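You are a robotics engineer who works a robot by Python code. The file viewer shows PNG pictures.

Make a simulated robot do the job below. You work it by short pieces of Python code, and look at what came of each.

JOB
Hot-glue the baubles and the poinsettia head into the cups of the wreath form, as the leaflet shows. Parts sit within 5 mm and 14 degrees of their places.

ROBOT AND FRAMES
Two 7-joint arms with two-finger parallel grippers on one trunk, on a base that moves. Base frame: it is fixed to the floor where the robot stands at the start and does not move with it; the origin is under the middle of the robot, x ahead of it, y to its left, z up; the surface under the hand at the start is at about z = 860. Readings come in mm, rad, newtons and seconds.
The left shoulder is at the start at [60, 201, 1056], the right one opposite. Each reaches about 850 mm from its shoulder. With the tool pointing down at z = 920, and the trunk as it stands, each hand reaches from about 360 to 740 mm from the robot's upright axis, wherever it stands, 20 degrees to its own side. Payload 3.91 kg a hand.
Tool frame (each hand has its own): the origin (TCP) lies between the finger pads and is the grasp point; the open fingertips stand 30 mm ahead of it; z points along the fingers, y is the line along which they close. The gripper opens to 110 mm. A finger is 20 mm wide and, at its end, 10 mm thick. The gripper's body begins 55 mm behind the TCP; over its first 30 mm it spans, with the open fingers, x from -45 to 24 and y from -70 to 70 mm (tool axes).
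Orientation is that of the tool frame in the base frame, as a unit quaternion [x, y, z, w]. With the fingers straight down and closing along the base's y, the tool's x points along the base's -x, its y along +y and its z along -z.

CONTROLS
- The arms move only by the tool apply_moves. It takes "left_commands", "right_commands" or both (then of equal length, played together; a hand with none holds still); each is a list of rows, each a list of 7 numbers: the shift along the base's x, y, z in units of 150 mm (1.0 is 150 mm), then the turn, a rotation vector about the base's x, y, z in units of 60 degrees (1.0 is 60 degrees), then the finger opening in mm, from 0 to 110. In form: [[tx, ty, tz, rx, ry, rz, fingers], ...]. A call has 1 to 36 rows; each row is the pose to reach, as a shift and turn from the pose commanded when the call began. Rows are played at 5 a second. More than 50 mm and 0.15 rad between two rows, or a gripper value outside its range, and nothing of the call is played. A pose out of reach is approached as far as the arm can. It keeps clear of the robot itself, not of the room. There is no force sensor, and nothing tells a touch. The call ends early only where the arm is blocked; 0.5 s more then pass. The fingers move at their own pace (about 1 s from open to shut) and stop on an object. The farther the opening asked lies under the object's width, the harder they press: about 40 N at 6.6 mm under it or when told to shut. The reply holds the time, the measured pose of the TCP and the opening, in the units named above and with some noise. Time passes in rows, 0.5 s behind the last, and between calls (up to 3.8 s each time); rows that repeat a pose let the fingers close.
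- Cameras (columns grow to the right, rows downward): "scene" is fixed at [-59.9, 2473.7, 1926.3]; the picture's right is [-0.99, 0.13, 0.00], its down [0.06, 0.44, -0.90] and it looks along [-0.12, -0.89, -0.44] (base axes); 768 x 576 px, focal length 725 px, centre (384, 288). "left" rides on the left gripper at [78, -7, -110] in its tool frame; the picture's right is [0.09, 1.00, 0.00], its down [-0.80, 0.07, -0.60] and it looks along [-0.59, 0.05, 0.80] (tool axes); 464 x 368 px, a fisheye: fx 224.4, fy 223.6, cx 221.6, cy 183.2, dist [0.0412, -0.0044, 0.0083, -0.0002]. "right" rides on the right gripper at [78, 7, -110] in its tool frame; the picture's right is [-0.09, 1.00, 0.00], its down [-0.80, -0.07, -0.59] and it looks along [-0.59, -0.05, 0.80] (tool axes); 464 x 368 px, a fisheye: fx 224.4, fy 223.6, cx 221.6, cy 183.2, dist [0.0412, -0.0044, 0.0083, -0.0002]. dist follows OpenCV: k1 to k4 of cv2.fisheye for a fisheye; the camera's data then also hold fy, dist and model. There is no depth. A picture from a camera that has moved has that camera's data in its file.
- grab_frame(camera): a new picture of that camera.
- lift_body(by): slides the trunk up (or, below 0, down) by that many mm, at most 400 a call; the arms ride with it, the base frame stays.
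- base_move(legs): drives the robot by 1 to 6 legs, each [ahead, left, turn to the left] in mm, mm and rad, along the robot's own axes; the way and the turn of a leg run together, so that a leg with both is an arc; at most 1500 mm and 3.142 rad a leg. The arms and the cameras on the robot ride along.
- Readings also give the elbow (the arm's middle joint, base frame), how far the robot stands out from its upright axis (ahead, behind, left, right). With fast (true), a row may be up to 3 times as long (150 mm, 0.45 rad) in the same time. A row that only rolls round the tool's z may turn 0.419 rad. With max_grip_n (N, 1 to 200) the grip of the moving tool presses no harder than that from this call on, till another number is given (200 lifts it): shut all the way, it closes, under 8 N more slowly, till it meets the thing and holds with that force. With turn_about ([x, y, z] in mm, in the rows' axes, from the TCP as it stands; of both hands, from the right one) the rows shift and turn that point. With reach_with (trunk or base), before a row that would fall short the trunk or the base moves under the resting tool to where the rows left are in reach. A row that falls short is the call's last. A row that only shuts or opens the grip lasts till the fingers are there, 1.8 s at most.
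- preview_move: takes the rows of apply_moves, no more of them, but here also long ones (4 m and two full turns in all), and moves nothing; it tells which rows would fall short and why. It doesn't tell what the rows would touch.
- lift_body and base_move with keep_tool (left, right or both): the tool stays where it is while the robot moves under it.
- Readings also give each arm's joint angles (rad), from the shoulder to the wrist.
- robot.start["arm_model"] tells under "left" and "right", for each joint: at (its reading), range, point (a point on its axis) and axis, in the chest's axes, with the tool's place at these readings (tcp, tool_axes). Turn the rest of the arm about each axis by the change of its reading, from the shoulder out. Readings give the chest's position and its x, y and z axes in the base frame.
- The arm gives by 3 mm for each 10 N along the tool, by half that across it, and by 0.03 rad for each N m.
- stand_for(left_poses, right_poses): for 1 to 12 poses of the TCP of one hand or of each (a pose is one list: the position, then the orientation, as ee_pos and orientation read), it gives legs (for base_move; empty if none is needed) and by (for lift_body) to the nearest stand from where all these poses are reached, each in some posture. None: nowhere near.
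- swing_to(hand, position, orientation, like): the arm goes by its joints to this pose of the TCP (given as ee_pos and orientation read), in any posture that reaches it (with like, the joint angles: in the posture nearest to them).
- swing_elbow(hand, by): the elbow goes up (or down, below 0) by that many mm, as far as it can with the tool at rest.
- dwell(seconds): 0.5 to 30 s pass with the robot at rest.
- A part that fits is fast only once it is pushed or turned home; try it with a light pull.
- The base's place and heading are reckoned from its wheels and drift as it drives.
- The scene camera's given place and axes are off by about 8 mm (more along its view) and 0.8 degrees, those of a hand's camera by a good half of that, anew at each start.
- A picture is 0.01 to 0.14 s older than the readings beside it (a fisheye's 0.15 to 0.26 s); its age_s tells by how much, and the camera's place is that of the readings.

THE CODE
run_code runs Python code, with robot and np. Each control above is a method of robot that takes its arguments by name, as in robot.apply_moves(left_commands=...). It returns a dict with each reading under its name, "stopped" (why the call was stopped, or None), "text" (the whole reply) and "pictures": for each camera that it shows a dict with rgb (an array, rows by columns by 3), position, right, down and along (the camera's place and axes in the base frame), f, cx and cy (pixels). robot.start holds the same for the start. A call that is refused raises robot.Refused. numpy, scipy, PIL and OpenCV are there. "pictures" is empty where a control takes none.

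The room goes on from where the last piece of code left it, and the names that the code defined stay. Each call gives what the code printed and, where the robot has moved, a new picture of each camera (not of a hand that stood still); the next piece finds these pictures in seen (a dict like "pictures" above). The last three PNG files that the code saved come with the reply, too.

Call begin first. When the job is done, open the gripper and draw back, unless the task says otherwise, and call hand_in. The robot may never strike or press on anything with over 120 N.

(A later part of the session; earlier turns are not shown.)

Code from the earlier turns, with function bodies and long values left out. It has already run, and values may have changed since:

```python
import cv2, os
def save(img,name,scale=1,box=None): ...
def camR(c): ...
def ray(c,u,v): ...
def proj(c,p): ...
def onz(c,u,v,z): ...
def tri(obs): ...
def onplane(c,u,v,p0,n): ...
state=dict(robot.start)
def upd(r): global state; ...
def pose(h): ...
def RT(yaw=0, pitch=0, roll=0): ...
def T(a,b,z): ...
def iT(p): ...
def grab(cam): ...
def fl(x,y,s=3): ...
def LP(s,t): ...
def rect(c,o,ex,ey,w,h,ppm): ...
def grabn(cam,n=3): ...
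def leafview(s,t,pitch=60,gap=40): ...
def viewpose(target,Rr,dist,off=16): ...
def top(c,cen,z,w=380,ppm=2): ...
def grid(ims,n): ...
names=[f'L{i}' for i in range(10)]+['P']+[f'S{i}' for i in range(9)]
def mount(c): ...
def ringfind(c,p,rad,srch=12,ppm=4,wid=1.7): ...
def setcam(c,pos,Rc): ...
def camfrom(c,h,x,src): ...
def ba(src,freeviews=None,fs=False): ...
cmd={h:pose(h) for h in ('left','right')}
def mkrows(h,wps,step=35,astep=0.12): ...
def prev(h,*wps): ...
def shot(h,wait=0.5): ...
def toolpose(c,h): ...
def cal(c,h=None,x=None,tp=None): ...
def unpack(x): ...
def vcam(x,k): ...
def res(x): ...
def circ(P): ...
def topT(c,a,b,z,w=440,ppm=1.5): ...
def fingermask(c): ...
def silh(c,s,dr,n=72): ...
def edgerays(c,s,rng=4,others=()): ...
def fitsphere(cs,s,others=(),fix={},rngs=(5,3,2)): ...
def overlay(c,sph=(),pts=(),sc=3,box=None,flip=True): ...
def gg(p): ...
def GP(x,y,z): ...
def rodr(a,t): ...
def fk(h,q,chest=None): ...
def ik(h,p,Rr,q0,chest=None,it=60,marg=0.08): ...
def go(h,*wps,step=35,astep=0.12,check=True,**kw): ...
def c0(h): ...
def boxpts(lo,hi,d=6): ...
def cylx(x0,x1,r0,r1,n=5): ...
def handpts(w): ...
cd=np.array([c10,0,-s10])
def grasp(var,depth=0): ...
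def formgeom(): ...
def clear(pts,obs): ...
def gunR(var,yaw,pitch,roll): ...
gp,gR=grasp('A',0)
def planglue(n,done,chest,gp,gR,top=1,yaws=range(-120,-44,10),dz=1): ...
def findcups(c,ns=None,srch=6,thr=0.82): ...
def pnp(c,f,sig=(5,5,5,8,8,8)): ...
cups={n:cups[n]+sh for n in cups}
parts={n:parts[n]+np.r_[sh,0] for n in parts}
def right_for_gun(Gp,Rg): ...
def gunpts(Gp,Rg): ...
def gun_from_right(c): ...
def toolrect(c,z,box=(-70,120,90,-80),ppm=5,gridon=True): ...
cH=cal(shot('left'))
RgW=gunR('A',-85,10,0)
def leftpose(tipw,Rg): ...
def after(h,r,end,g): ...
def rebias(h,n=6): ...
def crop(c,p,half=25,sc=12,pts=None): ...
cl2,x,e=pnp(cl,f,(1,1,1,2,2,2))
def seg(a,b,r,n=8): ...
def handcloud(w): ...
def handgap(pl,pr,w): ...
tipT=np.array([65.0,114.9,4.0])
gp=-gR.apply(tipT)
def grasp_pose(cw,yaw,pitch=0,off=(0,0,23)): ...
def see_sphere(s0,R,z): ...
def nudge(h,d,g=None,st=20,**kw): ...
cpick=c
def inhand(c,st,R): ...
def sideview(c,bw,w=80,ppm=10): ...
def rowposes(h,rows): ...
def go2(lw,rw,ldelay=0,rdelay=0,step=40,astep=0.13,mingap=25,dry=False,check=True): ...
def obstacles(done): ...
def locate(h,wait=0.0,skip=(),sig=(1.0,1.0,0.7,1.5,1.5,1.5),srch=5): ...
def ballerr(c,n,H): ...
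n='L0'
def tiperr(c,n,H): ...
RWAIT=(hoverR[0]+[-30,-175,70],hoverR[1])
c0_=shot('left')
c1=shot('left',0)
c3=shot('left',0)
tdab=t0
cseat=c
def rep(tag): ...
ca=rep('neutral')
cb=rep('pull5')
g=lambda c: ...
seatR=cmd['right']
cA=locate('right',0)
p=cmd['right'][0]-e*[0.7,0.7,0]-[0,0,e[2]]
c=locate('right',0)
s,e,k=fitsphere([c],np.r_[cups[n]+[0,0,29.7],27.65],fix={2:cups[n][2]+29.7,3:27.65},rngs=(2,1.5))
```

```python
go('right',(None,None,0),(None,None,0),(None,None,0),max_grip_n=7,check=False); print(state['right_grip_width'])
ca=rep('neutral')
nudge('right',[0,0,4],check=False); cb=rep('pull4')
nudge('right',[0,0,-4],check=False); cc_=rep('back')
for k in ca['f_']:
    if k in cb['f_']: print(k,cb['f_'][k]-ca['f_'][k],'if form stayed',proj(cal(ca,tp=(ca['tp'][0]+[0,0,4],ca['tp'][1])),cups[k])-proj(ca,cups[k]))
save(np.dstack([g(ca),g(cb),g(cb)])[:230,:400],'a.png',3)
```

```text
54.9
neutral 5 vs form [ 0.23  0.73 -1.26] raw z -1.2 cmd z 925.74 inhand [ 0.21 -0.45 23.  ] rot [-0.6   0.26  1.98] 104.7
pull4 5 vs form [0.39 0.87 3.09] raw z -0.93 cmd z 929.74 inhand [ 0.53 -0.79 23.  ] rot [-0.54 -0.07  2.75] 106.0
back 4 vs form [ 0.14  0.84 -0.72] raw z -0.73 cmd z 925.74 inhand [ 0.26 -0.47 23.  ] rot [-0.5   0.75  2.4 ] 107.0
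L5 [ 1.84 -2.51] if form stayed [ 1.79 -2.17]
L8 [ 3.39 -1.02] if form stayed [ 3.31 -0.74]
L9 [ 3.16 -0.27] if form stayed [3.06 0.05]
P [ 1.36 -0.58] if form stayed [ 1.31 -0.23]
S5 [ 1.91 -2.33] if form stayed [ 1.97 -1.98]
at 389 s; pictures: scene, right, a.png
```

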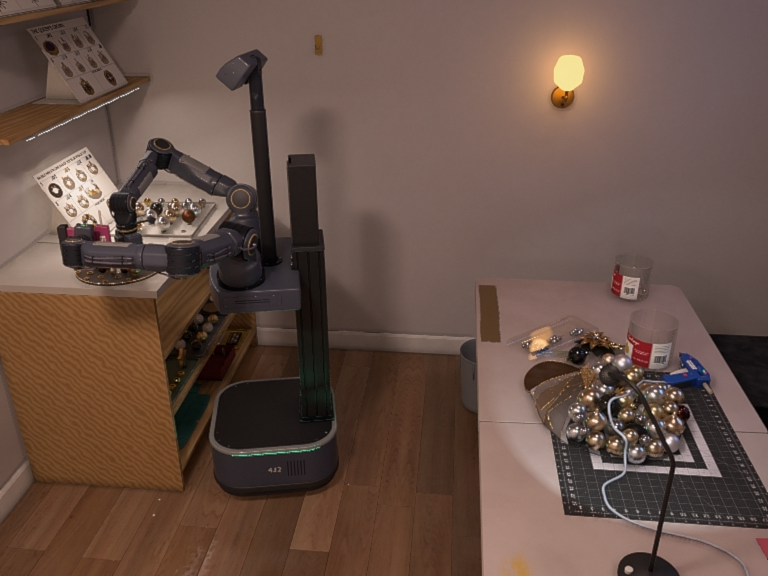

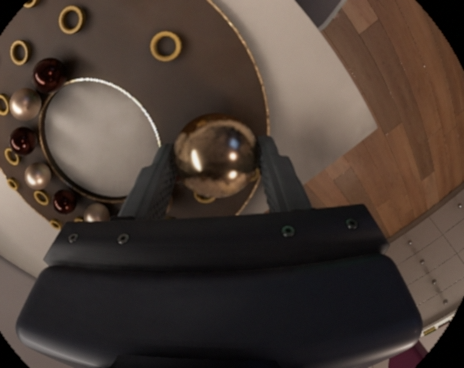

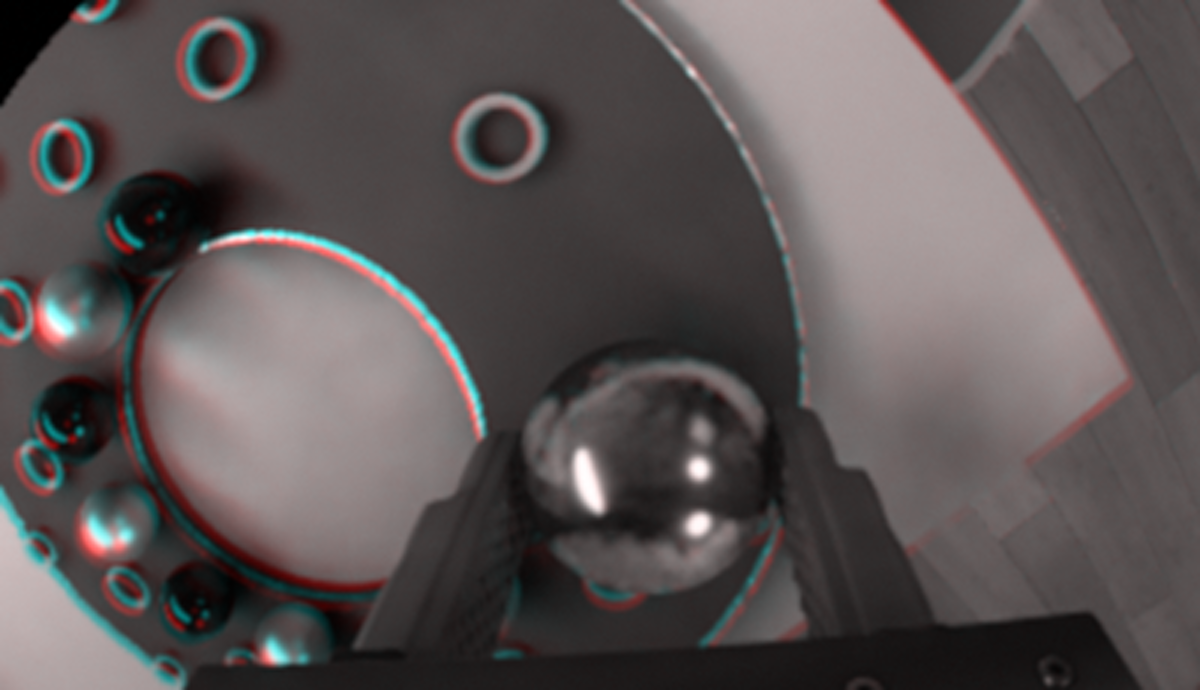

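```python
ballT=np.array([0.3,-0.4,22.2])
go('right',(cmd['right'][0]+[0,0,70],None,None,25),(None,None),(None,None),check=False)
cB=locate('right',0.5); print(inhand(cB,ballT,27.65))
p3=c3['cmd']
go2([leftpose(cups[n]+[0,10,65],RgW),(p3[0],p3[1],None,20)],[RWAIT],ldelay=1)
c4=shot('left'); print(state['left_grip_width'])
save(grid([crop(cA,cups[n],20,12,[])[0],crop(cB,cups[n],20,12,[])[0]]+[cv2.resize(x['rgb'][90:130,414:454],None,fx=12,fy=12,interpolation=cv2.INTER_CUBIC) for x in (c3,c4)],2),'a.png')
```

```text
(array([ 0.77, -0.85, 22.2 ]), np.float64(0.2606959064854557), 50)
54.8
at 395 s; pictures: scene, right, left, a.png
```

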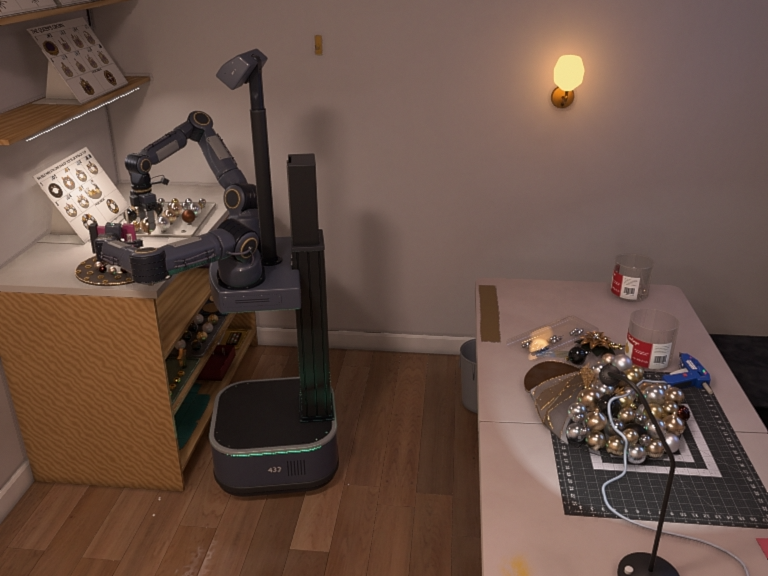

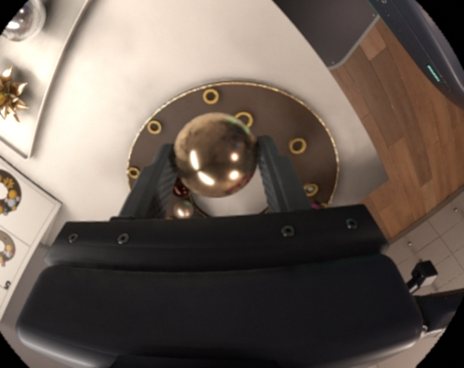

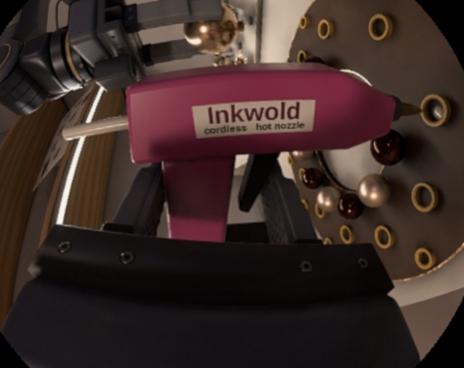

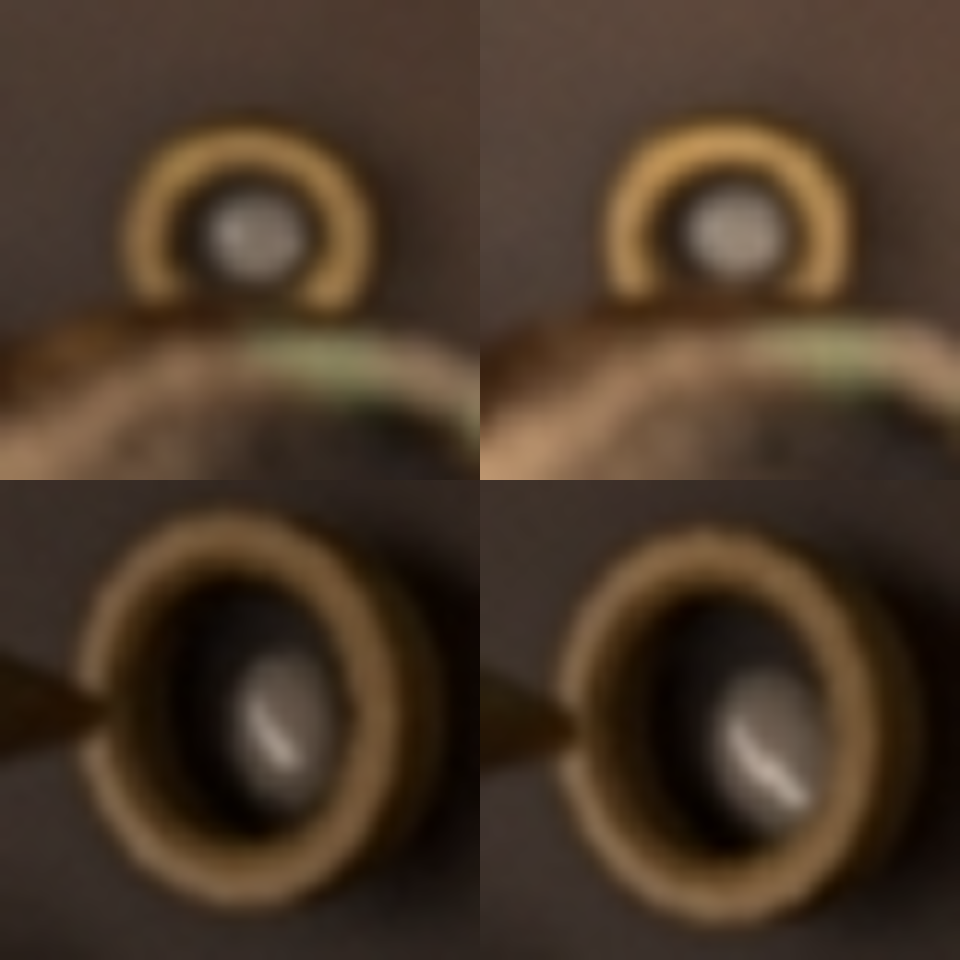

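```python
def gunshift(ca,cb):
    a=g(ca)[92:140,185:320].astype(np.float32); b=g(cb)[84:148,177:328].astype(np.float32)
    a=cv2.resize(a,None,fx=4,fy=4,interpolation=cv2.INTER_CUBIC); b=cv2.resize(b,None,fx=4,fy=4,interpolation=cv2.INTER_CUBIC)
    m=cv2.matchTemplate(b,a,cv2.TM_CCOEFF_NORMED); _,sc,_,l=cv2.minMaxLoc(m); return np.array(l)/4-8
cg=c4
print('vs calib',gunshift(cl2,c4))
for F in (6,4,3):
    go('left',(None,None,0),(None,None,0),max_grip_n=F,check=False); c=shot('left'); print(F,state['left_grip_width'],gunshift(cg,c))
go('left',(None,None,0),(None,None,0),max_grip_n=7,check=False); c5=shot('left'); print(7,state['left_grip_width'],gunshift(cg,c5))
save(grid([x['rgb'][120:230,130:330] for x in (cH,c0_,c1,c4,c5)],3),'a.png',2.3)
```

```text
vs calib [1.75 1.25]
6 55.5 [-0.75  0.  ]
4 56.8 [-2.    0.25]
3 56.8 [-2.    0.25]
7 56.8 [-2.    0.25]
at 399 s; pictures: scene, a.png
```

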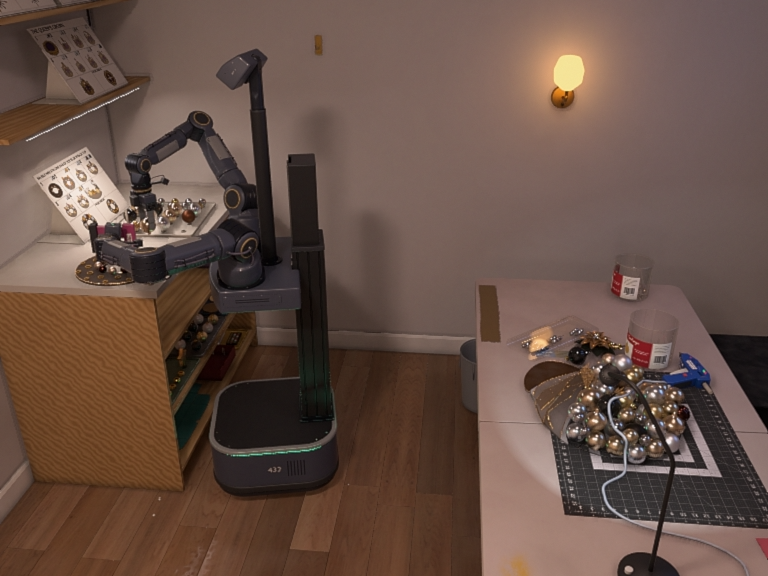

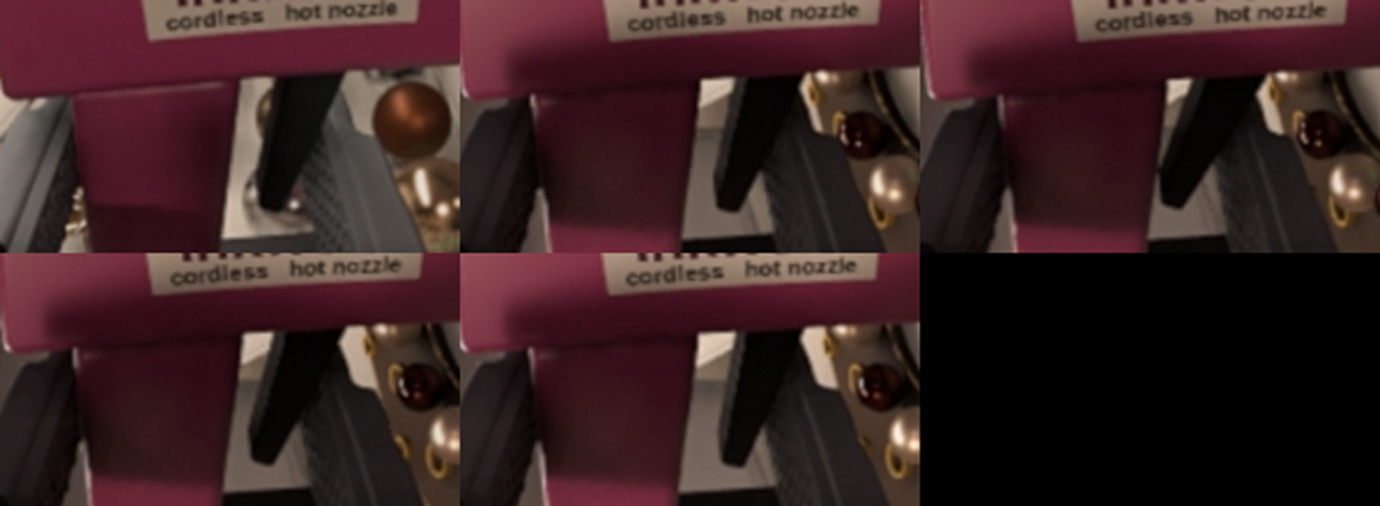

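```python
tipT0=np.array([65.0,114.9,4.0])
def updtip(c):
    global tipT,gp
    du,dv=gunshift(cl2,c); tipT=tipT0+[-0.45*dv,0.38*du,0]; gp=-gR.apply(tipT); return du,dv
c=cal(shot('right',0)); print(inhand(c,ballT,27.65)); ballT=np.array([0.5,-0.4,22.2])
cl=locate('left',0); print(updtip(cl)); e=tiperr(cl,n,3.0); nudge('left',-e,st=6,check=False)
cl=locate('left',0.5); print(tiperr(cl,n,3.0))
def squeeze(extra=0):
    global tdab
    tdab=state['time_s']; out=[]
    go('left',(None,None,0),(None,None,0),max_grip_n=40,check=False); w=state['left_grip_width']; out.append(shot('left',0))
    if extra: out.append(shot('left',extra))
    go('left',(cmd['left'][0]+[0,0,1],None,0),(cmd['left'][0]+[0,0,3],None,0),max_grip_n=4,check=False); out.append(shot('left',0))
    return w,state['left_grip_width'],out
w1,w2,ims=squeeze(0.5)
hv=(seatR[0]+[-0.6,-0.2,10],seatR[1])
go2([leftpose(cups[n]+[0,10,50],RgW)+(None,48),leftpose(cups[n]+[20,236,100],RgW)],[(hv[0]+[0,0,20],hv[1]),(hv[0],hv[1],None,20),(None,None),(None,None)],rdelay=1,step=48,check=False)
c=locate('right',0); e=ballerr(c,n,40); print(w1,w2,c['n'],e,state['time_s']-tdab)
assert np.linalg.norm(e)<4
p=cmd['right'][0]-e*[0.7,0.7,0]-[0,0,e[2]]
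go('right',(p+[0,0,-4],None),(p+[0,0,-12],None,None,8),(None,None),check=False); print('seated at',state['time_s']-tdab)
upd(robot.dwell(seconds=3)); rep('seated')
nudge('right',[0,0,1.5],check=False)
go('right',(None,None,64),(None,None,64),check=False); print('released',state['time_s']-tdab)
go('left',(None,None,0),max_grip_n=7,check=False)
for i in range(4): upd(robot.dwell(seconds=30))
save(grid([cv2.resize(x['rgb'][84:134,404:454],None,fx=8,fy=8,interpolation=cv2.INTER_CUBIC) for x in [cl]+ims],2),'a.png')
```

```text
(array([ 0.99, -0.52, 22.2 ]), np.float64(0.20385445781140987), 48)
(np.float64(-0.25), np.float64(1.25))
[0.1  0.26 0.04]
52.4 56.8 7 [0.98 1.25 1.34] 5.0
seated at 5.699999999999989
seated 4 vs form [ 0.14 -0.88 -1.33] raw z 2.03 cmd z 922.52 inhand [ 0.51 -0.46 22.2 ] rot [0.36 1.36 1.72] 9.2
released 10.600000000000023
at 532 s; pictures: scene, right, left, a.png
```

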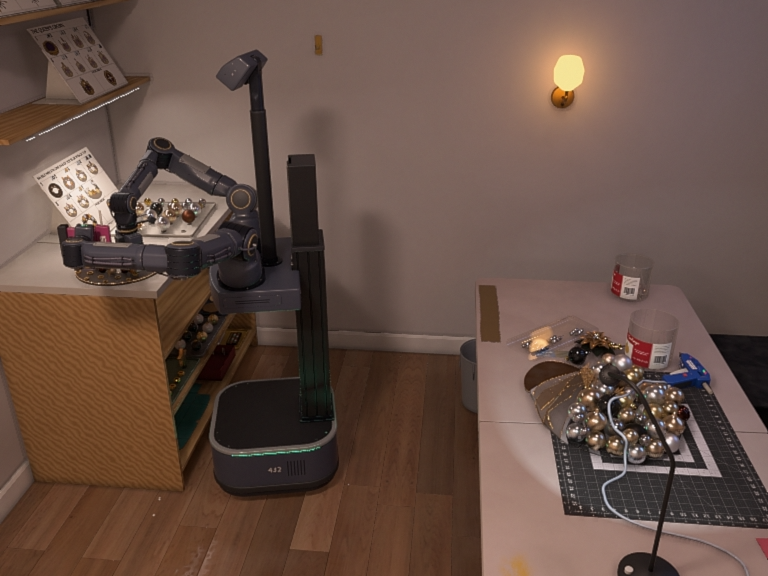

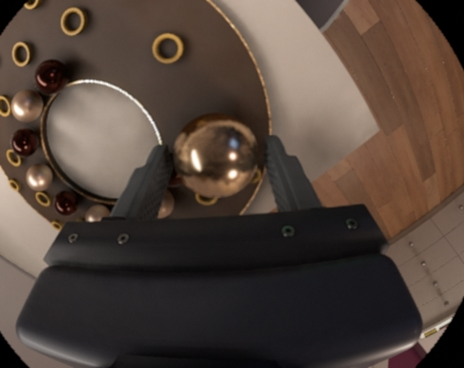

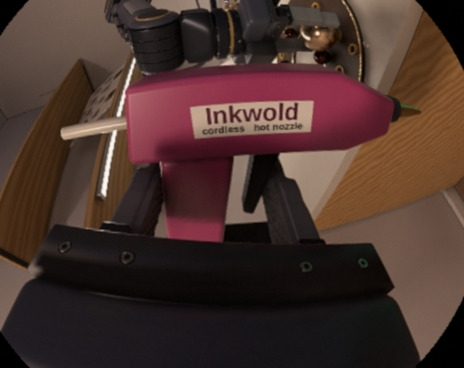

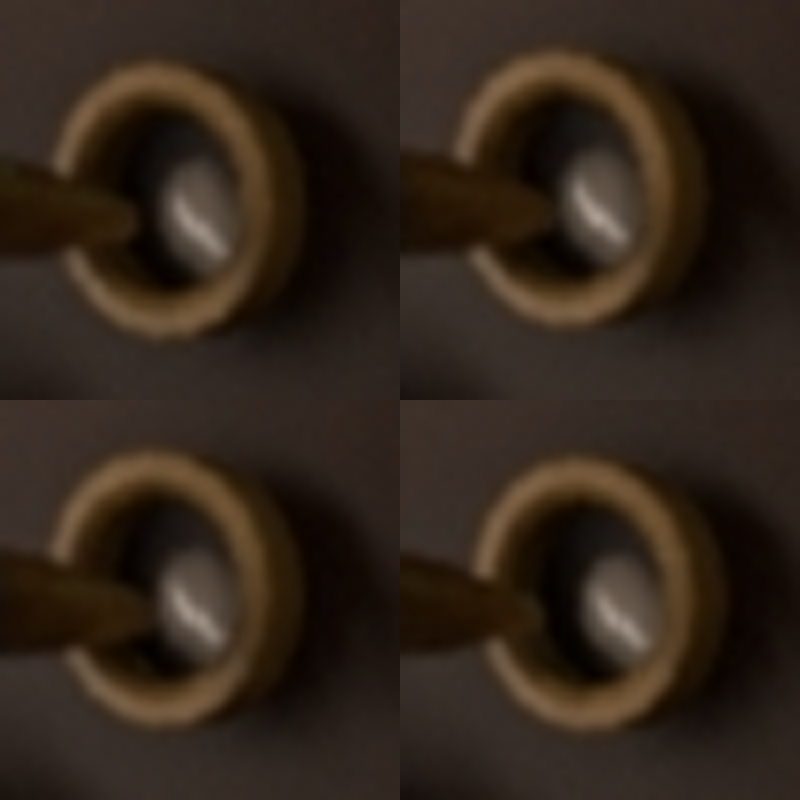

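```python
def pulltest(F=3,steps=(1.5,1.5,1.5)):
    go('right',(None,None,0),(None,None,0),(None,None,0),max_grip_n=F,check=False); print(state['right_grip_width'])
    cs=[rep('neutral')]
    for s_ in steps: nudge('right',[0,0,s_],check=False); cs.append(rep('pull'))
    return cs
nudge('right',[0,0,1.0],check=False)
cs=pulltest()
ca,cb=cs[0],cs[-1]
for k in ca['f_']:
    if k in cb['f_']: print(k,[np.round(x['f_'][k]-ca['f_'][k],2) for x in cs[1:] if k in x['f_']],'if form stayed',proj(cal(ca,tp=(ca['tp'][0]+[0,0,4.5],ca['tp'][1])),cups[k])-proj(ca,cups[k]))
nudge('right',[0,0,-4.5],check=False); rep('back')
save(np.dstack([g(ca),g(cb),g(cb)])[:230,:400],'a.png',3)
```

```text
54.8
neutral 5 vs form [ 0.03 -0.88 -0.07] raw z 0.27 cmd z 925.02 inhand [ 1.1 -0.1 22.2] rot [-0.75 -0.38  1.  ] 134.1
pull 5 vs form [ 0.05 -0.87  0.08] raw z -0.8 cmd z 926.52 inhand [ 1.18 -0.02 22.2 ] rot [-0.59 -0.38  0.87] 134.9
pull 4 vs form [ 0.03 -0.85  1.32] raw z -0.9 cmd z 928.02 inhand [ 1.19 -0.16 22.2 ] rot [ 0.05 -1.28 -0.16] 135.9
pull 4 vs form [-0.01 -0.89  2.37] raw z -1.33 cmd z 929.52 inhand [ 1.19 -0.24 22.2 ] rot [ 0.04 -3.44 -1.5 ] 136.9
L5 [array([ 0.08, -0.06]), array([ 0.58, -0.6 ]), array([ 1.5 , -1.11])] if form stayed [ 2.   -2.43]
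L8 [array([ 0.14, -0.  ]), array([ 0.74, -0.15]), array([ 1.63, -0.07])] if form stayed [ 3.69 -0.84]
L9 [array([ 0.13, -0.01]), array([ 0.58, -0.05]), array([1.13, 0.17])] if form stayed [3.41 0.03]
P [array([ 0.06, -0.01]), array([ 0.32, -0.1 ]), array([ 0.54, -0.04])] if form stayed [ 1.44 -0.3 ]
back 4 vs form [ 0.11 -1.1  -0.07] raw z 0.37 cmd z 925.02 inhand [ 1.23 -0.12 22.2 ] rot [ 0.01  0.93 -0.55] 137.9
at 539 s; pictures: scene, right, a.png
```

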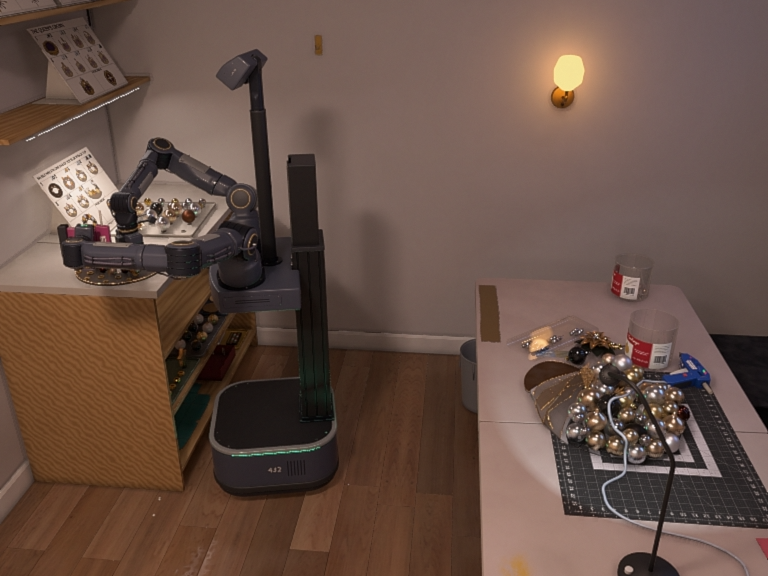

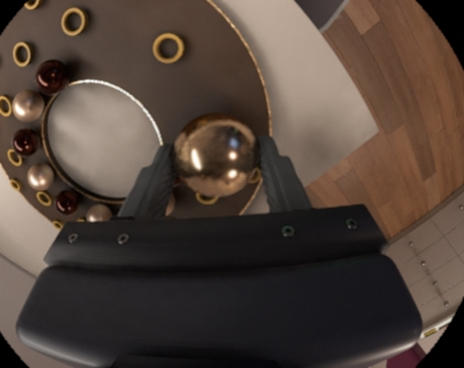

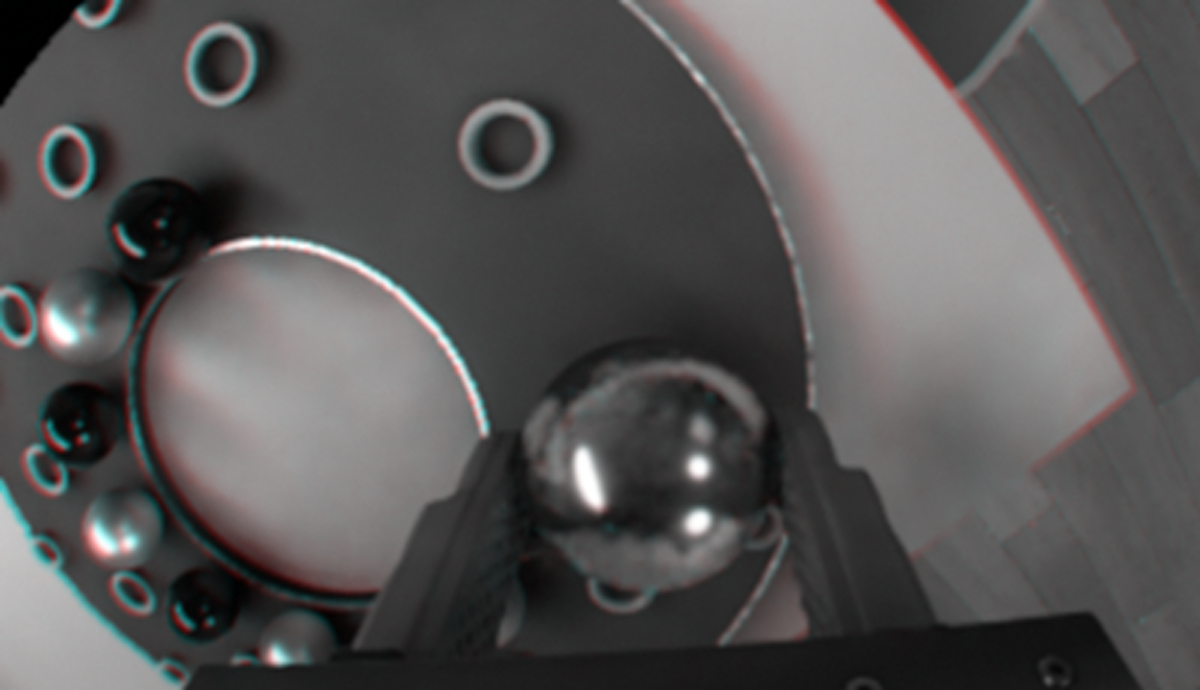

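```python
def flow(ca,cb,box):
    x0,y0,x1,y1=box; a=g(ca)[y0:y1,x0:x1].astype(np.float32); b=g(cb)[y0-4:y1+4,x0-4:x1+4].astype(np.float32)
    a=cv2.resize(a,None,fx=10,fy=10,interpolation=cv2.INTER_CUBIC); b=cv2.resize(b,None,fx=10,fy=10,interpolation=cv2.INTER_CUBIC)
    m=cv2.matchTemplate(b,a,cv2.TM_CCOEFF_NORMED); _,sc,_,l=cv2.minMaxLoc(m); return np.array(l)/10-4
ca=rep('neutral'); nudge('right',[0,0,3.2],check=False); cb=rep('pull')
print('ring next to ball',flow(ca,cb,(194,199,220,208)),'P',flow(ca,cb,(148,30,190,68)),'table corner',flow(ca,cb,(355,115,390,150)))
print('earlier test',flow(cs[0],cs[-1],(194,199,220,208)),flow(cs[0],cs[-1],(148,30,190,68)),flow(cs[0],cs[-1],(355,115,390,150)))
c_=cal(ca,tp=(ca['tp'][0]+[0,0,1],ca['tp'][1])); print('per mm if free',[proj(c_,p)-proj(ca,p) for p in (cups['L1'],cups['P'],onz(ca,379,131,860))])
nudge('right',[0,0,-2.3],check=False)
go('right',(None,None,66),(None,None,66),check=False)
go('right',(cmd['right'][0]+[0,0,40],None,None,20),(cmd['right'][0]+[30,-60,130],None,None))
done=['L0']; del parts['G1']
c=locate('right',0.5); print(c['n'],c['x'],c['e'])
```

```text
neutral 4 vs form [ 0.1  -1.09 -0.08] raw z 0.37 cmd z 925.02 inhand [ 1.18 -0.17 22.2 ] rot [-0.01  1.06 -0.71] 138.4
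pull 5 vs form [ 0.77 -1.07  2.44] raw z -0.52 cmd z 928.22 inhand [ 1.22 -0.13 22.2 ] rot [-0.14  0.27 -1.2 ] 139.5
ring next to ball [ 0.6 -2.3] P [ 1.2 -1. ] table corner [-1.2 -1.8]
earlier test [ 0.6 -0.4] [0.5 0. ] [-2.6 -1. ]
per mm if free [array([ 0.06, -0.68]), array([ 0.33, -0.07]), array([-0.56, -0.44])]
14 [-0.48  0.59  0.77  0.87  0.44 -0.87] 0.11604661251949165
at 544 s; pictures: scene, right
```

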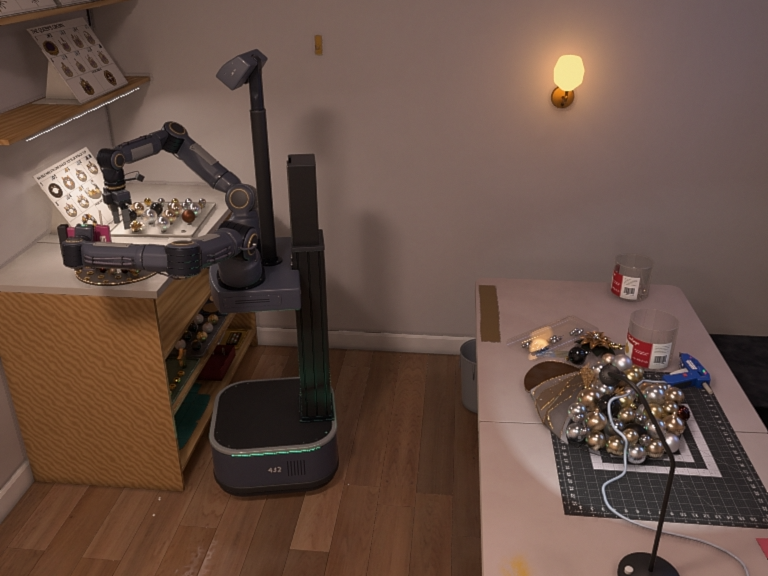

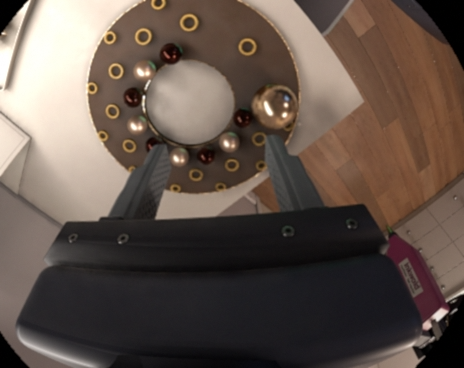

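```python
placed={}
def occluded(c,n,extra=()):
    p=cups[n]; r=9 if n[0]=='S' else 11.5
    ring=p+np.array([[r*np.cos(a),r*np.sin(a),0] for a in np.linspace(0,6.28,8,endpoint=False)])
    uv=proj(c,ring)
    if (uv[:,0]<1).any() or (uv[:,0]>462).any() or (uv[:,1]<1).any() or (uv[:,1]>366).any() or (np.hypot(uv[:,0]-222,uv[:,1]-183)>255).any(): return True
    if c['h']=='right':
        if 'mask' not in c: c['mask']=fingermask(c)
        if (c['mask'][uv[:,1].astype(int),uv[:,0].astype(int)]==0).any(): return True
    d=ring-c['position']; L_=np.linalg.norm(d,axis=1); d/=L_[:,None]
    for o in list(obstacles(done))+list(extra):
        v=o[:3]-c['position']; t=d@v
        if ((np.sqrt(np.maximum(v@v-t*t,0))<o[3]-0.5)&(t<L_)).any(): return True
    return False
held=None
def locate(h,wait=0.0,sig=(1.5,1.5,0.7,1.2,1.2,1.2),srch=5,skip=()):
    c=cal(shot(h,wait)); ex=[np.r_[c['tp'][0]+c['tp'][1].apply(ballT),held]] if (h=='right' and held) else []
    ns=[m for m in names if m not in done and m not in skip and not occluded(c,m,ex)]
    f=findcups(c,ns,srch,0.8) if ns else {}
    if not f: c.update(n=0,x=np.zeros(6),e=0,f_={},raw=c['tp']); return c
    c2,x,e=pnp(c,f,sig); c2.update(n=len(f),x=x,e=e,f_=f,raw=c['tp'])
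    return c2
def pick(s0,yaw,pitch,off,opening,F=7,hover=55,pre=None,lift=None):
    global ballT,held,pitchT,cpick
    R=s0[3]; z=s0[2]; off=np.array(off,float)
    p,Rr=grasp_pose(s0,yaw,pitch,off)
    go('right',*(pre or []),(p+[0,0,hover],Rr,opening),(None,None))
    c,s,st,e,k=see_sphere(s0,R,z); d=s[:3]-(c['tp'][0]+c['tp'][1].apply(off)); print(' seen',s[:3]-s0[:3],round(e,2),k)
    assert np.linalg.norm(s[:3]-s0[:3])<4 and k>25
    go('right',(cmd['right'][0]+[d[0],d[1],-12],None),(cmd['right'][0]+d,None,None,14))
    for i in range(4):
        c,s,st,e,k=see_sphere(s,R,z); er=st-off
        if abs(er[1]+0.2)<0.55 and abs(er[0])<1.3 and abs(er[2])<1.3: break
        if i<3: nudge('right',c['tp'][1].apply(er+[0,0.2,0])*0.7,check=False)
    print(' before close',st,i,round(e,2),k)
    go('right',(None,None,0),(None,None,0),(None,None,0),max_grip_n=F,check=False)
    c,s,st2,e,k=see_sphere(s,R,z); cpick=c; print(' closed',state['right_grip_width'],st2,round(e,2),k)
    assert abs(state['right_grip_width']-2*R)<3
    ballT=np.array([(st[0]+st2[0])/2,-0.2,(st[2]+st2[2])/2]); held=R; pitchT=pitch
    p=cmd['right'][0]
    go('right',(p+[0,0,12],None,None,6),*(lift(p) if lift else [(p+[0,0,75],None,None,25)]))
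    c=cal(shot('right')); print(' in hand',inhand(c,ballT,R),state['right_grip_width'])
    return c
c=locate('right',0); s,e,k=fitsphere([c],np.r_[cups['L0']+[0,0,29.7],27.65],fix={2:cups['L0'][2]+29.7,3:27.65}); print(s[:3]-cups['L0'])
done=[]
c=pick(s,37,0,(0,0,24),66)
save(crop(c,cups['L0'],25,12,[])[0],'a.png')
```

```text
[-0.63  0.4  29.7 ]
 seen [ 0.78 -2.04  0.  ] 0.24 72
 before close [ 0.32  0.24 24.73] 0 0.27 68
 closed 55.1 [ 0.12 -0.24 24.55] 0.12 50
 in hand (array([ 0.16, -0.6 , 24.64]), np.float64(0.26932420616581965), 49) 55.1
at 552 s; pictures: scene, right, a.png
```

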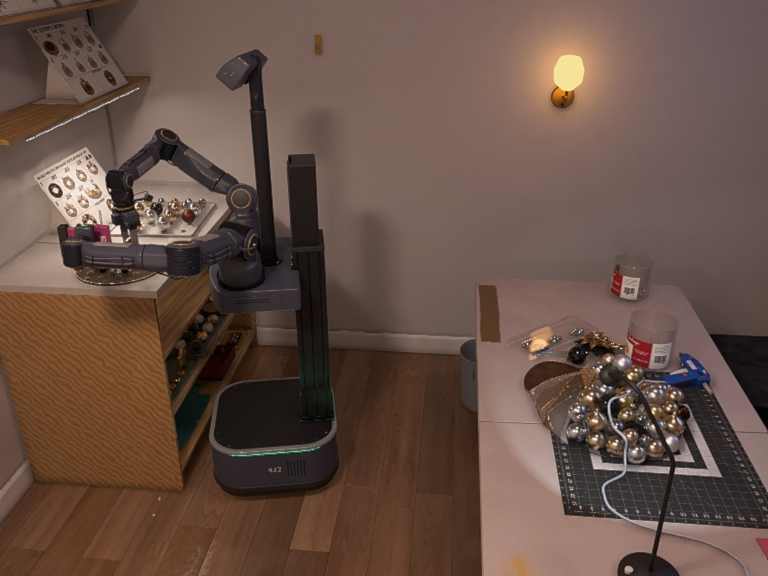

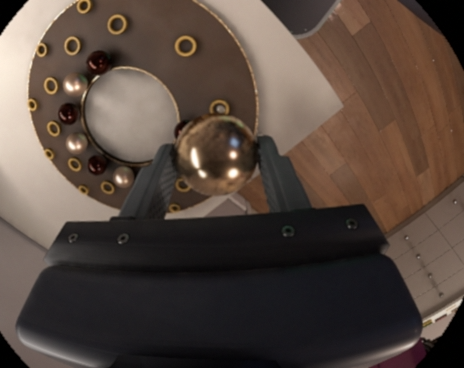

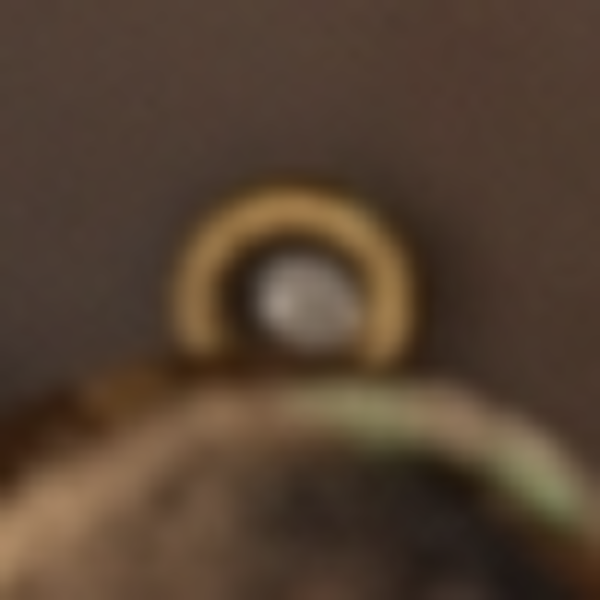

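```python
HS={'L':29.7,'S':17.7}
def planplace(n,pitch,off,width,yaws=range(-100,131,5),pref=20):
    obs_=obstacles(done); H=handpts(width+9); H=H[H[:,2]>-70]; out=[]
    for yaw in yaws:
        p,Rr=grasp_pose(cups[n]+[0,0,HS[n[0]]-1],yaw,pitch,off)
        cl_=min(clear(Rr.apply(H)+p+[0,0,dz],obs_) for dz in(0,8,16))
        out.append((min(cl_,6)-0.015*abs(yaw-pref),yaw,cl_))
    out.sort(reverse=True)
    for sc,yaw,cl_ in out:
        p,Rr=grasp_pose(cups[n]+[0,0,HS[n[0]]],yaw,pitch,off)
        q,e=ik('right',p+[0,0,70],Rr,[0,0.8,0.4,1.2,-0.7,1.3,0.6],None,100,0.12)
        if e<2e-3 and q[3]>0.45: return yaw,cl_,q
def berr(c,n,H): p,Rr=c['tp']; return p+Rr.apply(ballT)-(cups[n]+[0,0,H])
def lpark(n,Rg): return leftpose([min(cups[n][0]+10,640),max(cups[n][1]+230,215),975],Rg)
def rehearse(n,yaw,H=None,waitoff=(-25,-195,105),hi=42,skipL=False):
    global hv,RWAIT
    H=H or HS[n[0]]; p,Rr=grasp_pose(cups[n]+[0,0,H+10],yaw,pitchT,ballT)
    RWAIT=(np.array([min(p[0]+waitoff[0],600),p[1]+waitoff[1],p[2]+waitoff[2]-30]),Rr)
    go2(None if skipL else [lpark(n,RgW)],[RWAIT])
    go2(None,[(p+[0,0,65],Rr),(p+[0,0,hi],Rr)])
    c=locate('right',0.5); e=berr(c,n,H+10+hi); print(' high',c['n'],e,round(c['e'],2)); assert np.linalg.norm(e)<6 and c['n']>0
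    go('right',(cmd['right'][0]-e+[0,0,-8],None),(cmd['right'][0]-e+[0,0,-hi],None,None,14),check=False)
    c=locate('right',0.5); e=berr(c,n,H+10); print(' low',c['n'],e,round(c['e'],2)); assert np.linalg.norm(e)<4
    hv=(cmd['right'][0]-e*0.6,Rr)
    go('right',(cmd['right'][0]+[0,0,30],None,None,15),(cmd['right'][0]+[0,0,68],None),RWAIT,check=False)
    return c
def tiptarget(n,Rg):
    d=Rg.apply([1,0,0]); fin=cups[n]+[0,0,-0.3]-0.7*4.7*np.array([d[0],d[1],0])/-d[2]
    return fin-2.2*Rg.apply(cd)
def aim(n,Rg,lift=None):
    global gunway
    updtip(shot('left',0)); tt=tiptarget(n,Rg); d=Rg.apply([1,0,0]); back=-d/-d[2]
    gunway=[leftpose(tt+back*25,Rg),leftpose(tt+back*50+[0,0,32],Rg)]
    top_=gunway[1]; pk=lpark(n,Rg)
    go2([(0.5*(pk[0]+top_[0])+[0,0,10],Rg*gR),top_,gunway[0]+(None,25)],None)
    for H in (25,6,0,0,0):
        c=locate('left',0.5); e=c['tp'][0]+c['tp'][1].apply(tipT)-(tt+back*H); print(' tip',H,c['n'],e,round(c['e'],2)); assert np.linalg.norm(e)<6
        nxt={25:6,6:0,0:0}[H]
        if H==0 and np.linalg.norm(e[:2])<0.9 and abs(e[2])<1.0: break
        nudge('left',-e*(0.85 if H else 0.6)+back*(nxt-H),st=10,check=False)
    return c
def dabseen(ca,cb,n):
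    out=[]
    for c in (ca,cb):
        im=top(c,cups[n]-[0,0,4],cups[n][2]-4,10,4).astype(float); out.append(im[...,2])
    return np.percentile(out[0],90),np.percentile(out[1],90)
def glue_and_seat(n,Rg,c_before,H=None,press=2.0,need=8,openw=None):
    global tdab,dabpics,held,cseat
    H=H or HS[n[0]]
    lw=[(gunway[0][0]+(cmd['left'][0]-leftpose(tiptarget(n,Rg),Rg)[0]),None,None,30),gunway[1]+(None,48),(0.5*(lpark(n,Rg)[0]+gunway[1][0])+[0,0,10],Rg*gR),lpark(n,RgW)]
    rw=[(hv[0]+[0,0,62],hv[1]),(hv[0]+[0,0,22],hv[1]),(hv[0],hv[1],None,22),(None,None),(None,None)]
    for rd in range(0,8):
        k,gaps=go2(lw,rw,rdelay=rd,step=48,dry=True)
        if gaps.min()>45: break
    assert gaps.min()>45,gaps
    lr,_,_=mkrows('left',lw,48,0.13); rr,_,_=mkrows('right',rw,48,0.13)
    for kw in ({'left_commands':lr},{'right_commands':rr}):
        t=robot.preview_move(**kw)['text']; assert 'every row is in reach' in t,t
    w1,w2,ims=squeeze(0)
    ca=cal(ims[0],tp=c_before['tp']); b=dabseen(c_before,ca,n); dabpics=[c_before]+ims
    print(' squeeze',w1,w2,'dab brightness',b)
    if need and b[1]-b[0]<need: raise RuntimeError('no dab seen')
    go2(lw,rw,rdelay=rd,step=48,check=False)
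    c=locate('right',0,skip=()); e=berr(c,n,H+10); print(' hover',c['n'],e,round(state['time_s']-tdab,1))
    if np.linalg.norm(e[:2])>1.8 or abs(e[2])>3:
        assert np.linalg.norm(e)<6
        go('right',(cmd['right'][0]-e*0.8,None),(None,None),(None,None),check=False); c=locate('right',0); e=berr(c,n,H+10); print(' hover',c['n'],e)
    p=cmd['right'][0]-e*[0.65,0.65,0.7]
    go('right',(p+[0,0,-3.5],None),(p+[0,0,-10-press],None,None,8),(None,None),check=False); ts=state['time_s']-tdab
    c=locate('right',0.5); e=berr(c,n,H); print(' seated at',round(ts,1),c['n'],e,'inhand',inhand(c,ballT,held)[0] if n!='P' else ''); cseat=c
    if e[2]>2.2: raise RuntimeError('not down')
    if e[2]<-1.6 or e[2]>1.0: nudge('right',[0,0,-1.5],check=False); c=locate('right',0.5); print(' pressed more',berr(c,n,H)); press+=1.5
    upd(robot.dwell(seconds=2.5))
    nudge('right',[0,0,1.2],check=False)
    ow=openw or round(2*held+8)
    go('right',(None,None,ow),(None,None,ow),check=False); print(' released',round(state['time_s']-tdab,1))
    R=held; held=None
    go('left',(None,None,0),max_grip_n=7,check=False)
    p=cmd['right'][0]; go('right',(p+[0,0,20],None,None,10),(p+[0,0,62],None,None,25))
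    done.append(n); c=locate('right',0.5)
    if n!='P':
        s,e,k=fitsphere([c],np.r_[cups[n]+[0,0,H],R],[o for o in obstacles(done[:-1])],fix={2:cups[n][2]+H,3:R},rngs=(2.5,1.5)); placed[n]=s; print(' final offset',s[:2]-cups[n][:2],round(e,2),k,'| form',c['n'],c['x'][:3])
    return c
def report(c,n):
    a=np.vstack([cv2.resize(x['rgb'][84:134,404:454],None,fx=5,fy=5,interpolation=cv2.INTER_CUBIC) for x in (dabpics[0],dabpics[-1])])
    b=overlay(c,[placed[n]] if n in placed else [],sc=2,box=(0,0,464,250))
    save(np.hstack([a,b]),'a.png')
n='L0'; print(planplace(n,0,ballT,55))
rehearse(n,37); Rg=RgW; cb_=aim(n,Rg); c=glue_and_seat(n,Rg,cb_,need=0); report(c,n)
```

```text
(20, np.float64(11.143390441533013), array([-0.21,  0.73,  0.55,  1.6 , -0.67,  1.22,  0.68]))
 high 11 [ 2.33  2.29 -0.33] 0.11
 low 7 [-0.3  -0.53 -0.29] 0.11
 tip 25 5 [ 0.47 -0.61  0.26] 0.1
 tip 6 6 [0.67 0.27 0.12] 0.1
 tip 0 4 [ 0.21 -0.38  0.22] 0.07
 squeeze 52.5 56.5 dab brightness (np.float64(84.0), np.float64(104.0))
 hover 7 [-1.12  0.05 -0.59] 5.2
 seated at 6.1 4 [-0.86 -0.04 -0.03] inhand [-0.02 -0.23 24.64]
 released 10.5
 final offset [-1.05  0.69] 0.19 65 | form 13 [-0.28  0.92  1.2 ]
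at 580 s; pictures: scene, right, left, a.png
```

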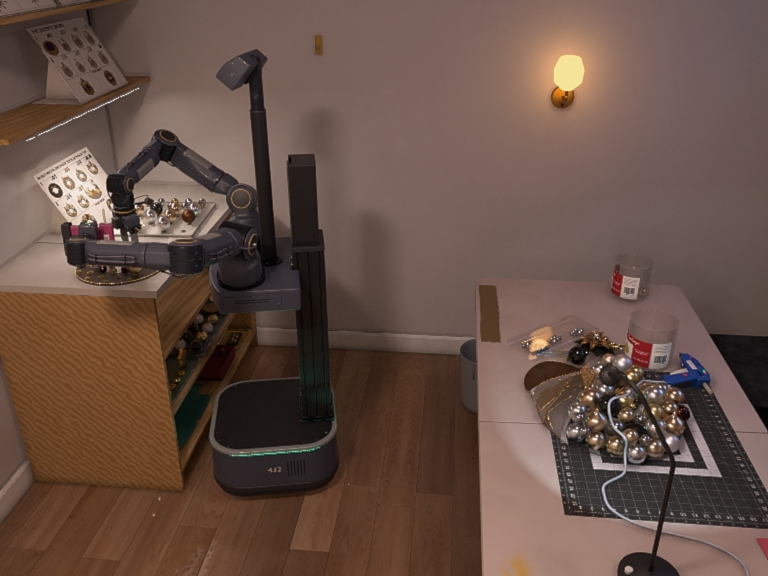

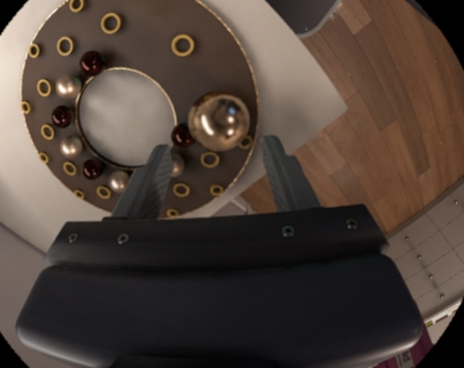

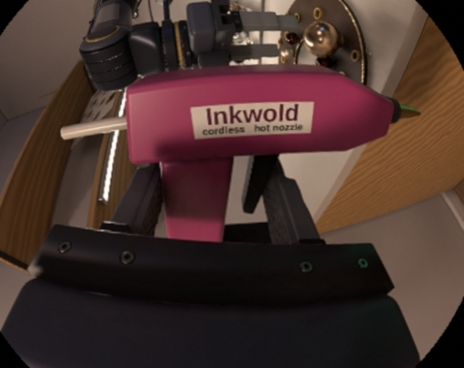

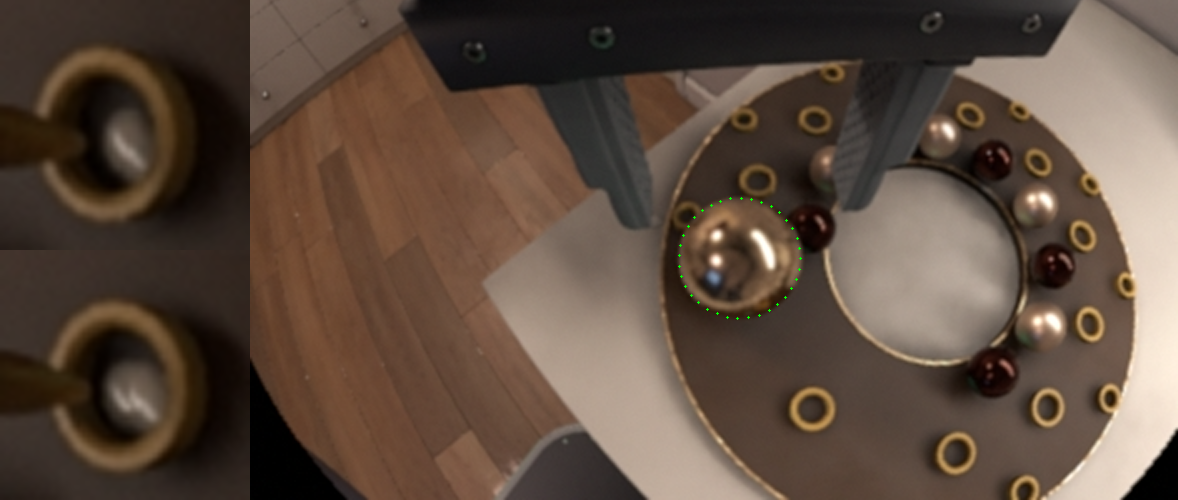

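```python
def glueplan(n):
    (sc,yaw,pitch,roll,cg,ch,tilt,low),q=planglue(n,done,np.array(state['chest position']),gp,gR,dz=0)[0]
    print(' gun',yaw,pitch,roll,'clear',round(cg,1),round(ch,1),'low',round(low),q); return gunR('A',yaw,pitch,roll)
def do_large(n,pn,pitch=0,pyaw=-9,Rg=None,yaw=None):
    global cb_
    s0=np.r_[parts[pn][:2],898.4,26.5 if pn[0]=='K' else 27.6]
    Rg=Rg or glueplan(n); yw,cl_,q=planplace(n,pitch,(0,0,23.5),55); print(' place',yw,round(cl_,1),q)
    pick(s0,pyaw,pitch,(0,0,23.5),68); parts.pop(pn)
    rehearse(n,yw if yaw is None else yaw); cb_=aim(n,Rg); c=glue_and_seat(n,Rg,cb_); report(c,n)
    print(state['right_joint angles'],state['left_joint angles'])
n='L3'; do_large(n,'G2',Rg=RgW)
```

```text
place 20 12.6 [-0.19  1.04  0.49  0.95 -0.73  1.46  0.32]
 seen [-0.19  0.73  0.  ] 0.1 72
 before close [-0.3  -0.08 23.84] 1 0.11 69
 closed 54.9 [-0.13 -0.3  22.98] 0.13 49
 in hand (array([-0.7 , -0.26, 23.41]), np.float64(0.14480463868626003), 49) 54.9
 high 9 [1.58 2.45 0.02] 0.19
 low 7 [-0.5  -0.59 -1.04] 0.19
 tip 25 2 [ 1.9  -0.91  2.48] 0.11
 tip 6 2 [-0.23 -0.35 -1.41] 0.11
 tip 0 2 [ 0.17  0.79 -0.42] 0.09
 squeeze 52.6 56.2 dab brightness (np.float64(33.0), np.float64(72.0))
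 hover 7 [0.6  1.65 2.15] 5.5
 seated at 6.5 7 [-0.45 -0.66 -0.17] inhand [-0.74 -0.31 23.41]
 released 11.1
 final offset [-0.06 -0.34] 0.31 72 | form 9 [-0.5   1.34  0.25]
[-0.038, 1.138, 0.878, 0.976, -1.058, 1.566, 0.438] [0.791, 1.117, 1.274, 1.047, 0.0, 1.318, -0.075]
at 621 s; pictures: scene, right, left, a.png
```

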